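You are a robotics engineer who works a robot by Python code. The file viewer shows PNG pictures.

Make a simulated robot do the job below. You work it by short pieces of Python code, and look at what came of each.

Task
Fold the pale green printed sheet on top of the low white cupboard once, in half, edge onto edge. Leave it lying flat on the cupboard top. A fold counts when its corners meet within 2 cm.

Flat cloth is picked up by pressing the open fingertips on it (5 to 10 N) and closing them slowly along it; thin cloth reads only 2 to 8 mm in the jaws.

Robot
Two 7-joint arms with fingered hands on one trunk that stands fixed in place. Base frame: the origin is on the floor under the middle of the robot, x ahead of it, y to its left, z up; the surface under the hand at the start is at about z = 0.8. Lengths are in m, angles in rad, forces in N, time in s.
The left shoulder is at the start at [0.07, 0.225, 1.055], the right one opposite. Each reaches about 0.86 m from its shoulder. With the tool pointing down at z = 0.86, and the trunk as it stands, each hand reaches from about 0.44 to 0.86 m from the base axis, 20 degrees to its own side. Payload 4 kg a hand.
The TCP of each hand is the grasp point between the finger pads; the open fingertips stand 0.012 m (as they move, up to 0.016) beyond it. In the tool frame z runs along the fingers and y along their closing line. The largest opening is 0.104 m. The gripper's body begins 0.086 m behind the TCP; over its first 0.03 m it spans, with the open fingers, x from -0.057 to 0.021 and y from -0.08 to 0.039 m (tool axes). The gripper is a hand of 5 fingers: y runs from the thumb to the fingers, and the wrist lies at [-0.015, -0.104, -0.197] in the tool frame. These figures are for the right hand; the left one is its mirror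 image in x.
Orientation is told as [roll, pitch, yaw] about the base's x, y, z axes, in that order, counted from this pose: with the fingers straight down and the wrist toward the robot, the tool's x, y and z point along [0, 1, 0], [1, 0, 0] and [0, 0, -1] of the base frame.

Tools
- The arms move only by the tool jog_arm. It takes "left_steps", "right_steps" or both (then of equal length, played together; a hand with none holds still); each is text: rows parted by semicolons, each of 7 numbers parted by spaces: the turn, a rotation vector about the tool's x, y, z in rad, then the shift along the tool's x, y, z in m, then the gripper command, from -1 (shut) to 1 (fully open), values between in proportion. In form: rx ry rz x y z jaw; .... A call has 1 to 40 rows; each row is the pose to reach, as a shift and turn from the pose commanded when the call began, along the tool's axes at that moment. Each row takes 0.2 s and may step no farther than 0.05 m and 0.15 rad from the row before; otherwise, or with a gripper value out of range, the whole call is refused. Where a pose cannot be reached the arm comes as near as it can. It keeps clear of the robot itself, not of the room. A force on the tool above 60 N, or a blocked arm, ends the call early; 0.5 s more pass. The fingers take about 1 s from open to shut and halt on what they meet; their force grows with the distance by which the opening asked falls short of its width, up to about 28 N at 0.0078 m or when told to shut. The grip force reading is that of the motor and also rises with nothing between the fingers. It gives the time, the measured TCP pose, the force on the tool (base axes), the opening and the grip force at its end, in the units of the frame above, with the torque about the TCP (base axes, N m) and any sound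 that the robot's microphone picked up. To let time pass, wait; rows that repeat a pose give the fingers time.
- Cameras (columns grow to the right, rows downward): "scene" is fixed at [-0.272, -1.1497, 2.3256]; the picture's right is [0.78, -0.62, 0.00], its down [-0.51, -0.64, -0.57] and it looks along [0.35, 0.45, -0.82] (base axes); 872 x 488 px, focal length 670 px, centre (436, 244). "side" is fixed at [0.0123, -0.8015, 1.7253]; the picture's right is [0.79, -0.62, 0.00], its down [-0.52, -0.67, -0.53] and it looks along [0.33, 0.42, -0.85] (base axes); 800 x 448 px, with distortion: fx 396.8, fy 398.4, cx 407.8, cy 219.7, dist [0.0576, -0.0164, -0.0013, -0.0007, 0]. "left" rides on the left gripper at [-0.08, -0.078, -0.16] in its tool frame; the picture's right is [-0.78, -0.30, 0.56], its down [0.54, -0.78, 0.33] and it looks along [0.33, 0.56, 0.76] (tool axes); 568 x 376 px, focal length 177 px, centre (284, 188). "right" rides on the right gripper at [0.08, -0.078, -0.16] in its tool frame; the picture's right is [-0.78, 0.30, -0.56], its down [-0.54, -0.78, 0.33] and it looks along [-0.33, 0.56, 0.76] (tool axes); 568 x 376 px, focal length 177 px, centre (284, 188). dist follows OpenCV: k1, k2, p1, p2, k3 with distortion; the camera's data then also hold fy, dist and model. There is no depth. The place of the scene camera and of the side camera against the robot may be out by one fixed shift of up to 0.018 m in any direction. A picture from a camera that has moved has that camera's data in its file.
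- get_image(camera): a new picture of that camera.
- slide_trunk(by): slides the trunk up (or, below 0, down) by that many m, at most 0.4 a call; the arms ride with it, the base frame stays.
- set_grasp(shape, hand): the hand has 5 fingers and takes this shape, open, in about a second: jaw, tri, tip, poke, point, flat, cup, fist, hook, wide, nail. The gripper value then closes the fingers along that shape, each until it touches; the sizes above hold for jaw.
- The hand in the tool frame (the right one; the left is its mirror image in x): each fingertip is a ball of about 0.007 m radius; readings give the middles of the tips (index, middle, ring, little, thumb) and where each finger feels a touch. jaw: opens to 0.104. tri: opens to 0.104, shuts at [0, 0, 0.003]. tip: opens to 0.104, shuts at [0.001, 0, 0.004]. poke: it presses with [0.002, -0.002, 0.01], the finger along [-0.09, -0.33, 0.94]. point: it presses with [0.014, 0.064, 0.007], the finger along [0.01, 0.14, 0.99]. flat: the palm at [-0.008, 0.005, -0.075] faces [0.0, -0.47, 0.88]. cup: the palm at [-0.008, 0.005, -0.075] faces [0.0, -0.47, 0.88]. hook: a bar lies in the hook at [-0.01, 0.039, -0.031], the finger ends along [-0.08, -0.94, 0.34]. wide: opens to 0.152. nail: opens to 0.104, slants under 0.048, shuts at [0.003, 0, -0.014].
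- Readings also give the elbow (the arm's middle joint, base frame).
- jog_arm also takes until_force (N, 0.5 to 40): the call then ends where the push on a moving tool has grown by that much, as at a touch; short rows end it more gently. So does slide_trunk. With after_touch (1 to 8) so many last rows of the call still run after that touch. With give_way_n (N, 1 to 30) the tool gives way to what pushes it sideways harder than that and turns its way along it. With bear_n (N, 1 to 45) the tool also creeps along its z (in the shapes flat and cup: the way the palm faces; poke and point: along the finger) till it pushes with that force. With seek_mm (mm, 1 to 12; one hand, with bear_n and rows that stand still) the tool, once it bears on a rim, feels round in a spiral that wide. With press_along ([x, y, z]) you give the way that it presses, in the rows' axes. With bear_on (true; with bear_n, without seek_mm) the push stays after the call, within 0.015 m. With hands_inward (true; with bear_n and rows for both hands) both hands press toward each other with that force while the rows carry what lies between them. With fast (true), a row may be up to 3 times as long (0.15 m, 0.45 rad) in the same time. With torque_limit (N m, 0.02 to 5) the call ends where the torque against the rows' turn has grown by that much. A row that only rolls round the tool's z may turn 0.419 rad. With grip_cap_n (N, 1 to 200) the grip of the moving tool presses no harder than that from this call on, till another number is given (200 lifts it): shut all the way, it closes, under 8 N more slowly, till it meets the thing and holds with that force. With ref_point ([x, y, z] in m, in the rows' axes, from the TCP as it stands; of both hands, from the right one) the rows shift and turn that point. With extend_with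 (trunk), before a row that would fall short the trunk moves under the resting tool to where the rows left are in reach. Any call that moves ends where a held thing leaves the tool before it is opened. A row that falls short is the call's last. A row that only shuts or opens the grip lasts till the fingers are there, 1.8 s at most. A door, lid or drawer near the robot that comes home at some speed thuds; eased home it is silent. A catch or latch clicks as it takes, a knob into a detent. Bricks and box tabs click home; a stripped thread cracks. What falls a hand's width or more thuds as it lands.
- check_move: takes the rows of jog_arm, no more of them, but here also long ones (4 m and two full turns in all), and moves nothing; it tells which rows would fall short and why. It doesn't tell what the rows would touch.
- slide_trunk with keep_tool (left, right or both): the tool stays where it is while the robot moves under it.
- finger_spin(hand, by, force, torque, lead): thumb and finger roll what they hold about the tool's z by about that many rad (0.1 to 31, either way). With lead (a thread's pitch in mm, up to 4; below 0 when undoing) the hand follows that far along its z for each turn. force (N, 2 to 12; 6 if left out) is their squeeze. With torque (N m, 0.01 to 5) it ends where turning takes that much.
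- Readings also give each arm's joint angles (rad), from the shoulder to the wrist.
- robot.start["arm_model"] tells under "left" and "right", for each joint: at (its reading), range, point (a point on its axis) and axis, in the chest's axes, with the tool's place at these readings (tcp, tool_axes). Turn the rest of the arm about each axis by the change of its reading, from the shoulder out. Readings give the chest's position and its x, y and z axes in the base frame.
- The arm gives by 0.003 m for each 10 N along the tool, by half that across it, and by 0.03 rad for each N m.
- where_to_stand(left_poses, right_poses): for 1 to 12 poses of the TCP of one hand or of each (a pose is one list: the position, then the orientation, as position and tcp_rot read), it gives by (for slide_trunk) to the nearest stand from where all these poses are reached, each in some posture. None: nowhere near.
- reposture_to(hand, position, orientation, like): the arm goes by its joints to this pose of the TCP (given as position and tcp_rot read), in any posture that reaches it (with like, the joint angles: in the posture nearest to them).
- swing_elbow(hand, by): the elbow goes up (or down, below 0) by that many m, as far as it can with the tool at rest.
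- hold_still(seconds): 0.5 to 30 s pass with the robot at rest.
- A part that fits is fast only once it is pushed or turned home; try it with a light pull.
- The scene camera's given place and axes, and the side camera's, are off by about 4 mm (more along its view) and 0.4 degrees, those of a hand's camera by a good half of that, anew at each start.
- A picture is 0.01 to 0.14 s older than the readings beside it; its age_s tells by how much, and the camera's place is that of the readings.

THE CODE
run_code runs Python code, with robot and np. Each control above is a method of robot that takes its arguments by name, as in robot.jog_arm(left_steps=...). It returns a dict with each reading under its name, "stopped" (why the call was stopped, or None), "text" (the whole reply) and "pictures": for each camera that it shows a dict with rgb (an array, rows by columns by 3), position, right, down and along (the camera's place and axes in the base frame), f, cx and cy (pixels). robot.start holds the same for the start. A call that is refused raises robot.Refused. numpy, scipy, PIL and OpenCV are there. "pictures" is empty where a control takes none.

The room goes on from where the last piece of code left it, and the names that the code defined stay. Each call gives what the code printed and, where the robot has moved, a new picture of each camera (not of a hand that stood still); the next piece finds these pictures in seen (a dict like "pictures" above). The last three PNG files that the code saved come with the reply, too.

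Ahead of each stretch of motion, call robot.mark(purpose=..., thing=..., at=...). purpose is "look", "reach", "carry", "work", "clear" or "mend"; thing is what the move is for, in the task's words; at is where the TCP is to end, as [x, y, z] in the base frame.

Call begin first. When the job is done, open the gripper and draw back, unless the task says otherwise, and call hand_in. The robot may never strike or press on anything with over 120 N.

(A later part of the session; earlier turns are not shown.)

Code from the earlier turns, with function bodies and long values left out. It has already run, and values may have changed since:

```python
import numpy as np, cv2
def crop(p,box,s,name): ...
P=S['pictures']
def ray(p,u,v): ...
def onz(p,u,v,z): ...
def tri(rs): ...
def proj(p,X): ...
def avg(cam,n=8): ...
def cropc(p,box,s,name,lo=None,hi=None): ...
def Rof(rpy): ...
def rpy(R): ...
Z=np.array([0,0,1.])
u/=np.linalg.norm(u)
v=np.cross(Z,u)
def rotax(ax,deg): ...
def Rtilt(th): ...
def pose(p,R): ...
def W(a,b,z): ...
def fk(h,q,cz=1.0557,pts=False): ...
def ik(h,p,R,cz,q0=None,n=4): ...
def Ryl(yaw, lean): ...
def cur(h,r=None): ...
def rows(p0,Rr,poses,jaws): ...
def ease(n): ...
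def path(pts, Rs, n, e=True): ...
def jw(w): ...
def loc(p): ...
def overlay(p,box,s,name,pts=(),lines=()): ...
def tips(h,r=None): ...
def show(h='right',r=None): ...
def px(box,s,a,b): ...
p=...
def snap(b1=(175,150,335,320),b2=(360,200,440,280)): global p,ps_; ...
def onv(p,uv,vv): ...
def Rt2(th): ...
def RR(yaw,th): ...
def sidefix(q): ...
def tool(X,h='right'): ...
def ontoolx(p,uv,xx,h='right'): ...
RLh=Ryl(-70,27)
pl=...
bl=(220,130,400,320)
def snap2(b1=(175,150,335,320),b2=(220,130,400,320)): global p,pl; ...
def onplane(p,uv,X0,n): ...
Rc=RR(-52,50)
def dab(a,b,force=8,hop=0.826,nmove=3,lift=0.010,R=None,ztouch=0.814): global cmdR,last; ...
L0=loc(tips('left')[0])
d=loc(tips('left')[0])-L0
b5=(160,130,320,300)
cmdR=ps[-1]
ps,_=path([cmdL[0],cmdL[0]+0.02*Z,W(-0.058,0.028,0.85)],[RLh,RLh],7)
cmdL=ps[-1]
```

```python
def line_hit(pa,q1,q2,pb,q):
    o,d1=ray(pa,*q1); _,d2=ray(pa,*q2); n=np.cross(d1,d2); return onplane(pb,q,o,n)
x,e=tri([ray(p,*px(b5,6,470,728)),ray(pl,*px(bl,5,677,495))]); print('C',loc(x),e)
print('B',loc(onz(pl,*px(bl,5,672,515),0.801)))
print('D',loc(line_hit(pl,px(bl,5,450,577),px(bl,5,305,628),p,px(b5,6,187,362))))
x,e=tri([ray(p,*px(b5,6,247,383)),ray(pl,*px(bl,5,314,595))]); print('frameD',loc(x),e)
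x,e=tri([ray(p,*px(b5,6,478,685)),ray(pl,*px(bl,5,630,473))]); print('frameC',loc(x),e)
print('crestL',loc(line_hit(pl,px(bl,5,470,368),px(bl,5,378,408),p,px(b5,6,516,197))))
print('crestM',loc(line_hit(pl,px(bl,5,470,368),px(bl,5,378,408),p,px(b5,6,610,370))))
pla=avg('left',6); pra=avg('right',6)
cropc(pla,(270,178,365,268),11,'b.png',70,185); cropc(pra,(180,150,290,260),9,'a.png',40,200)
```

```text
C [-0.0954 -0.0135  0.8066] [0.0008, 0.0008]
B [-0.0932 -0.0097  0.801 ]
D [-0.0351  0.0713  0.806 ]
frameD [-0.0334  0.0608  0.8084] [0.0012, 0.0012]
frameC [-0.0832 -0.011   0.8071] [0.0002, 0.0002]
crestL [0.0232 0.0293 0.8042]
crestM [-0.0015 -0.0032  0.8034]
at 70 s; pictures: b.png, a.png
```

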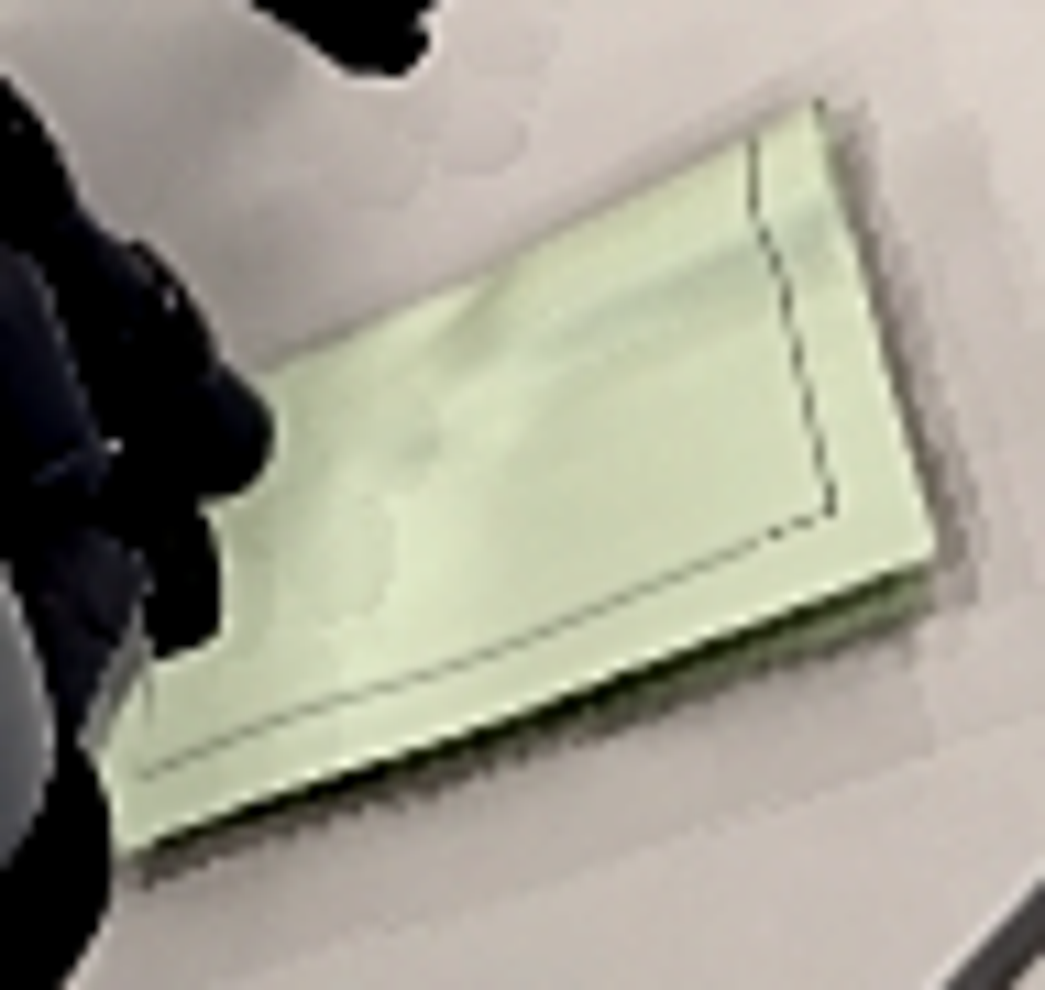

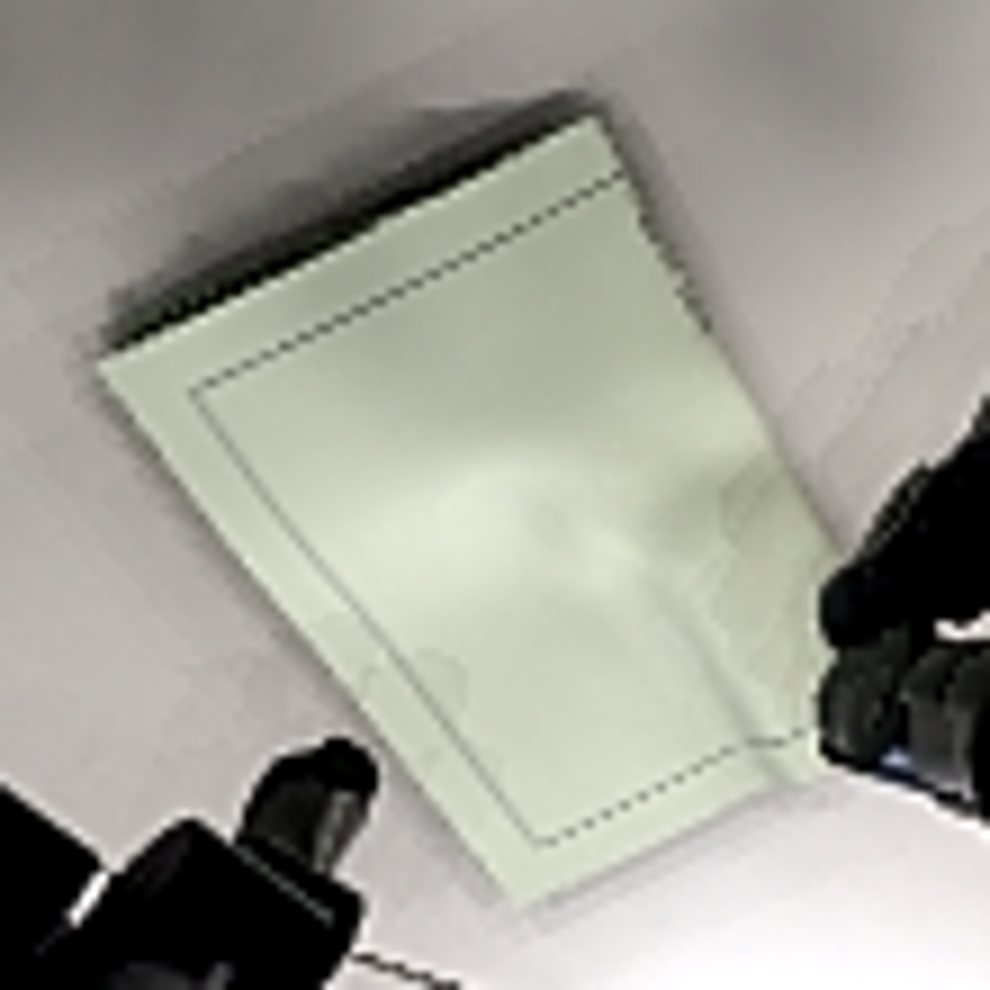

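```python
ba=(180,150,290,260); bb=(270,178,365,268)
# printed frame line on the right side, seen in both cameras
Lpts=[(753,140),(752,205),(775,250),(795,330),(835,513)]
Rpts=[(815,733),(790,742),(750,740),(650,790),(540,847)]
for q in Rpts:
    res=[]
    for z in np.arange(0.800,0.8201,0.0005):
        X=onz(pra,*px(ba,9,*q),z); uv=(proj(pla,X)[0]-bb[:2])*11
        xs=np.interp(uv[1],[a[1] for a in Lpts],[a[0] for a in Lpts])
        res.append((abs(xs-uv[0]),z,uv))
    r=min(res,key=lambda r:r[0]); print(q,round(r[1],4),r[2],round(r[0],1))
for n,(a,b) in dict(C=((515,912),(935,550)),frameC=((540,847),(835,513)),frameD=((188,393),(135,780)),D=((97,365),(112,857)),dent=((760,462),(500,275))).items():
    x,e=tri([ray(pra,*px(ba,9,*a)),ray(pla,*px(bb,11,*b))]); print(n,loc(x),e)
print('A (lower layer)',loc(onz(pla,*px(bb,11,140,885),0.801)),'B',loc(onz(pla,*px(bb,11,930,600),0.801)))
```

```text
(815, 733) 0.811 [750.5909 182.6223] 1.8
(790, 742) 0.811 [751.68   206.2786] 1.0
(750, 740) 0.806 [781.0417 271.4554] 0.7
(650, 790) 0.8065 [803.2632 377.2185] 2.1
(540, 847) 0.807 [835.4326 512.0682] 0.6
C [-0.0954 -0.0128  0.8076] [0.0002, 0.0002]
frameC [-0.0831 -0.0111  0.807 ] [0.0, 0.0]
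frameD [-0.0331  0.0611  0.8088] [0.0011, 0.0011]
D [-0.0356  0.071   0.8058] [0.0007, 0.0007]
dent [-0.012  -0.0135  0.8038] [0.0012, 0.0012]
A (lower layer) [-0.037   0.0706  0.801 ] B [-0.0931 -0.0102  0.801 ]
at 70 s; pictures: none, as the robot has not moved
```

```python
endR=np.array([0.39,-0.46,1.02]); endL=W(-0.06,0.22,1.0)
robot.mark(purpose='clear',thing='pale green printed sheet',at=[float(x) for x in endR])
n=12
pr_,ss=path([cmdR[0],cmdR[0]+0.09*Z+0.02*u,endR],[Rc,RR(-25,20)],n)
pl_,_=path([cmdL[0],cmdL[0]+0.09*Z+0.03*v,endL],[RLh,Ryl(-50,18)],n)
jr=-1+2*np.clip((ss-0.15)/0.75,0,1)
sr=rows(*cmdR,pr_,jr); sl_=rows(*cmdL,pl_,[1]*n)
t=robot.check_move(right_steps=sr,left_steps=sl_)['text'];print(t)
if 'short' not in t:
    last=robot.jog_arm(right_steps=sr,left_steps=sl_); cmdR=pr_[-1]; cmdL=pl_[-1]
    last=robot.set_grasp(shape='jaw',hand='left'); show('both')
    ps_=robot.get_image(camera='side')['pictures']['side']; overlay(ps_,(345,205,425,275),10,'b.png')
    p=robot.get_image(camera='right')['pictures']['right']; cx_,cy_=proj(p,W(-0.035,0.01,0.803))[0].astype(int)
    overlay(p,(cx_-55,cy_-55,cx_+55,cy_+55),8,'a.png')
```

```text
every row is in reach
left fingertips at the last pose, as now bent (base frame): [[0.405, -0.168, 0.997], [0.401, -0.145, 1.043], [0.41, -0.13, 1.05], [0.417, -0.121, 1.055], [0.391, -0.157, 1.037]]
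right fingertips at the last pose, as now bent (base frame): [[0.389, -0.459, 1.016], [0.395, -0.475, 1.067], [0.388, -0.489, 1.075], [0.384, -0.5, 1.081], [0.378, -0.46, 1.019]]
stopped None t 73.4
left_position: [0.4068, -0.1645, 0.9993]
left_tcp_rot: [0.0, -0.313, -0.874]
left_contact_force: [-0.3, 0.1, 0.8]
left_wrist_torque: [0.03, -0.02, 0.03]
left_gripper_width: 0.0956
left_grasp_force: 0.0
left_shape: jaw
left_fingertips: [[-0.0056, 0.055, 0.0041], [0.011, 0.0531, 0.0055], [0.0278, 0.0533, 0.0013], [0.0424, 0.0488, -0.0141], [0.0007, -0.0558, 0.0028]]
left_joint angles: [0.829, 0.152, -1.264, 2.042, 0.307, -1.26, 0.714]
left_elbow: [0.3154, 0.2559, 1.0346]
right_position: [0.3874, -0.4619, 1.0206]
right_tcp_rot: [0.007, 0.343, -0.44]
right_contact_force: [-0.2, -1.0, 0.5]
right_wrist_torque: [0.0, 0.01, -0.01]
right_gripper_width: 0.1019
right_grasp_force: 0.2
right_shape: tip
right_fingertips: [[0.0002, 0.0569, 0.003], [-0.0081, -0.0041, -0.0472], [-0.0242, -0.007, -0.0562], [-0.0349, -0.0087, -0.0618], [-0.0007, -0.0606, 0.0027]]
right_joint angles: [0.836, 1.703, -0.942, 2.046, 1.375, -1.23, 0.867]
right_elbow: [0.0562, -0.5527, 1.2787]
left loc [-0.0599  0.2223  0.9993] tips [[-0.0073, 0.2103, 1.0123], [-0.0067, 0.2269, 1.0104], [-0.0058, 0.2437, 1.0145], [-0.013, 0.2593, 1.0277], [-0.1116, 0.2292, 0.9795]]
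right loc [ 0.1294 -0.0079  1.0206] tips [[0.1794, 0.0085, 0.9986], [0.1435, -0.0122, 1.0664], [0.1487, -0.0275, 1.0757], [0.1522, -0.0377, 1.0815], [0.0745, -0.0264, 1.0384]]
at 74 s; pictures: scene, right, left, side, b.png, a.png
```

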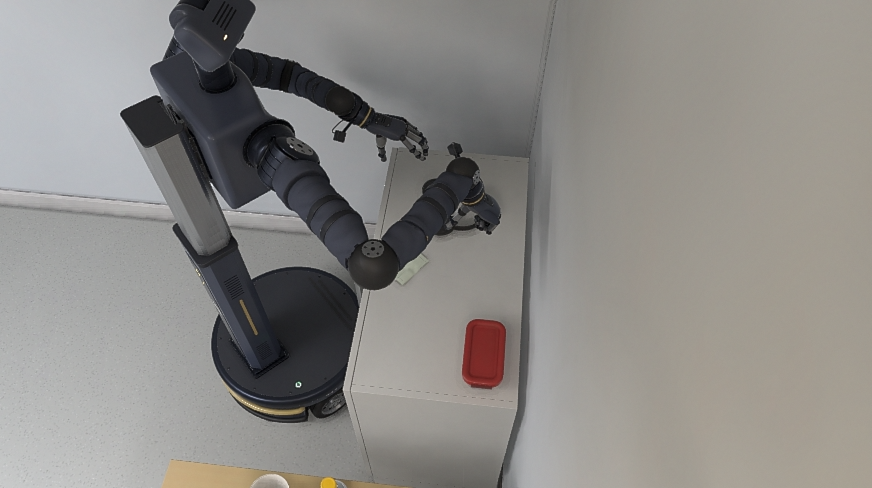

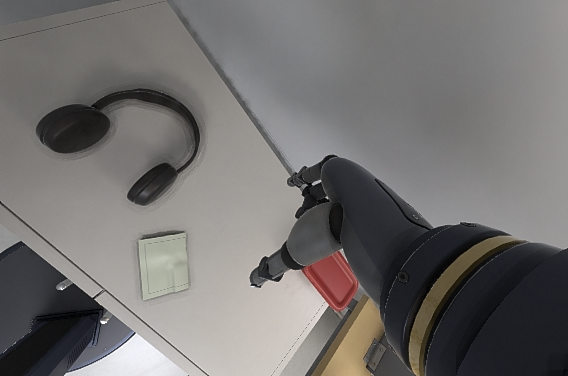

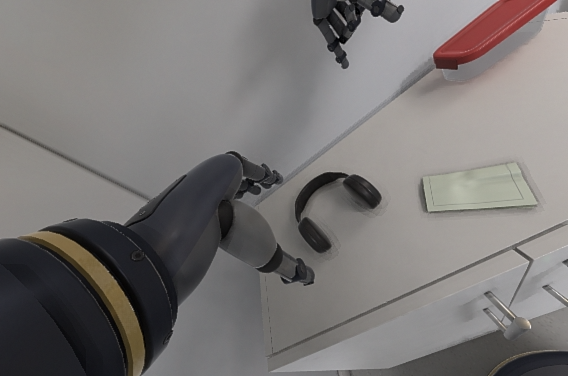

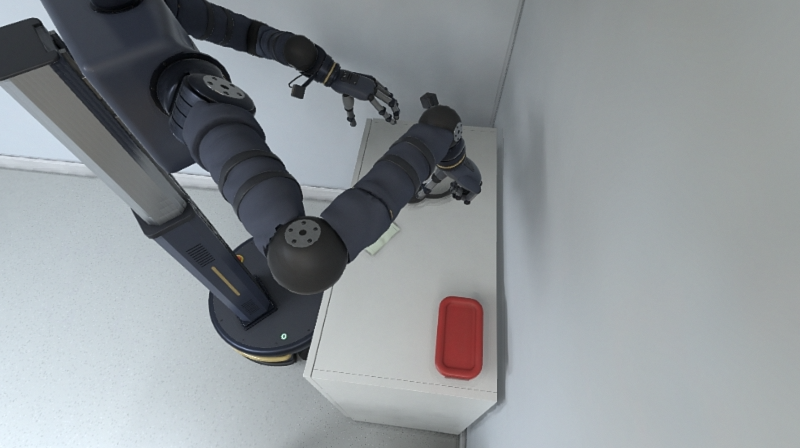

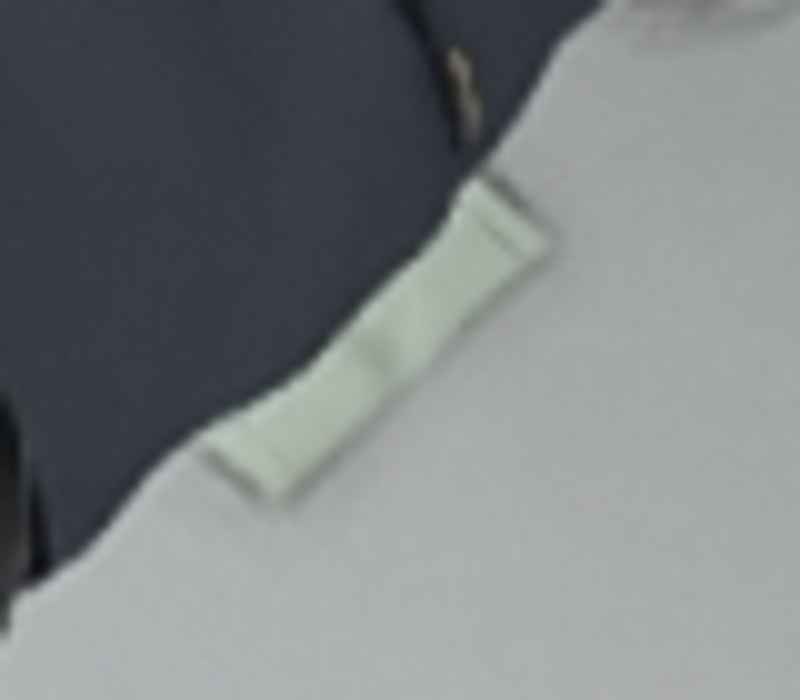

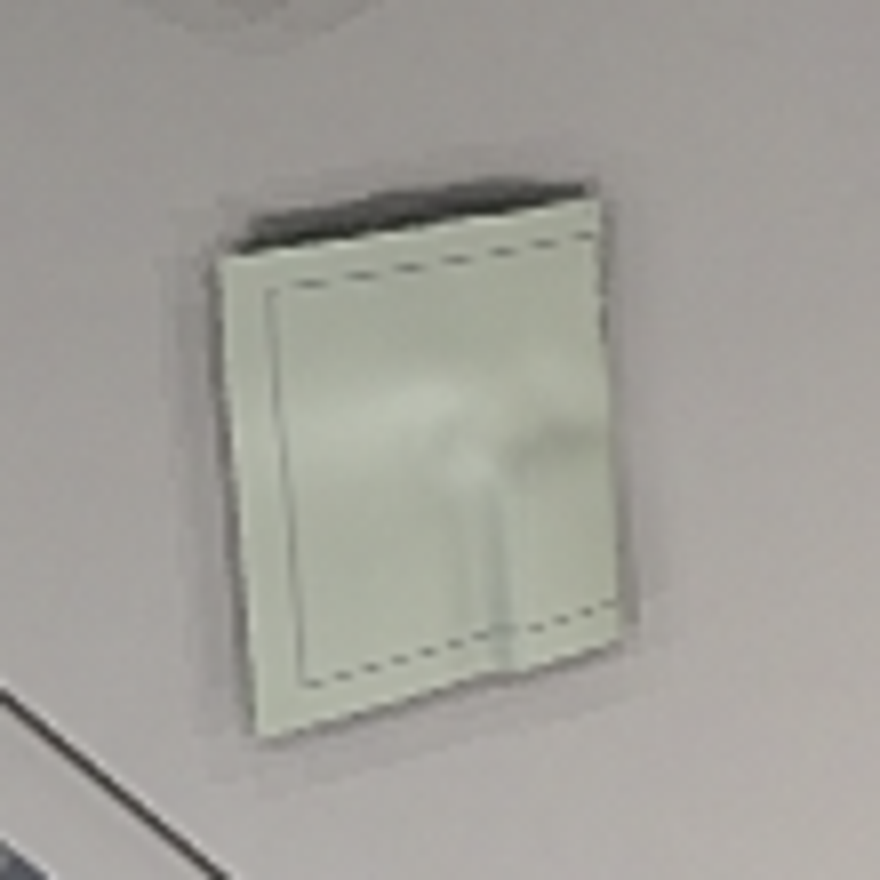

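```python
pla=avg('left',4); pra=avg('right',4)
bb=(410,150,550,230); overlay(pla,bb,7,'b.png')
ba=(cx_-55,cy_-55,cx_+55,cy_+55)
cropc(pla,bb,7,'b.png',70,190)
for n,(a,b) in dict(D=((220,257),(427.5,211.5)),C=((257,740),(537.5,204)),crestL=((600,197),(422.5,176.5)),crestR=((620,642),(516.5,162))).items():
    x,e=tri([ray(pra,*px(ba,8,*a)),ray(pla,*b)]); print(n,loc(x),e)
for n,uv in dict(cup1=(441,224),cup2=(436,189)).items():
    X=onz(P['scene'],*uv,0.825); print(n,proj(P['right'],X),proj(pra,X))
```

```text
D [-0.0351  0.0744  0.8083] [0.0002, 0.0002]
C [-0.0953 -0.0105  0.809 ] [0.0001, 0.0001]
crestL [0.0235 0.0318 0.8066] [0.0, 0.0]
crestR [-0.04   -0.0518  0.8076] [0.0003, 0.0003]
cup1 [[144.6613 193.9591]] [[145.1173 179.6013]]
cup2 [[114.1208 139.8599]] [[ 65.0694 125.3793]]
at 74 s; pictures: b.png
```

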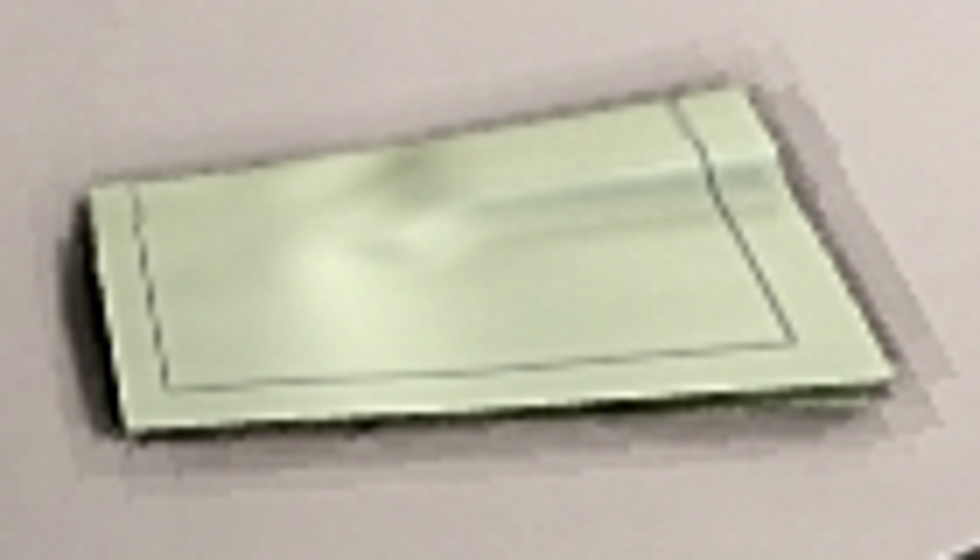

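Request:
hand_in()

```text
Handed in.
```

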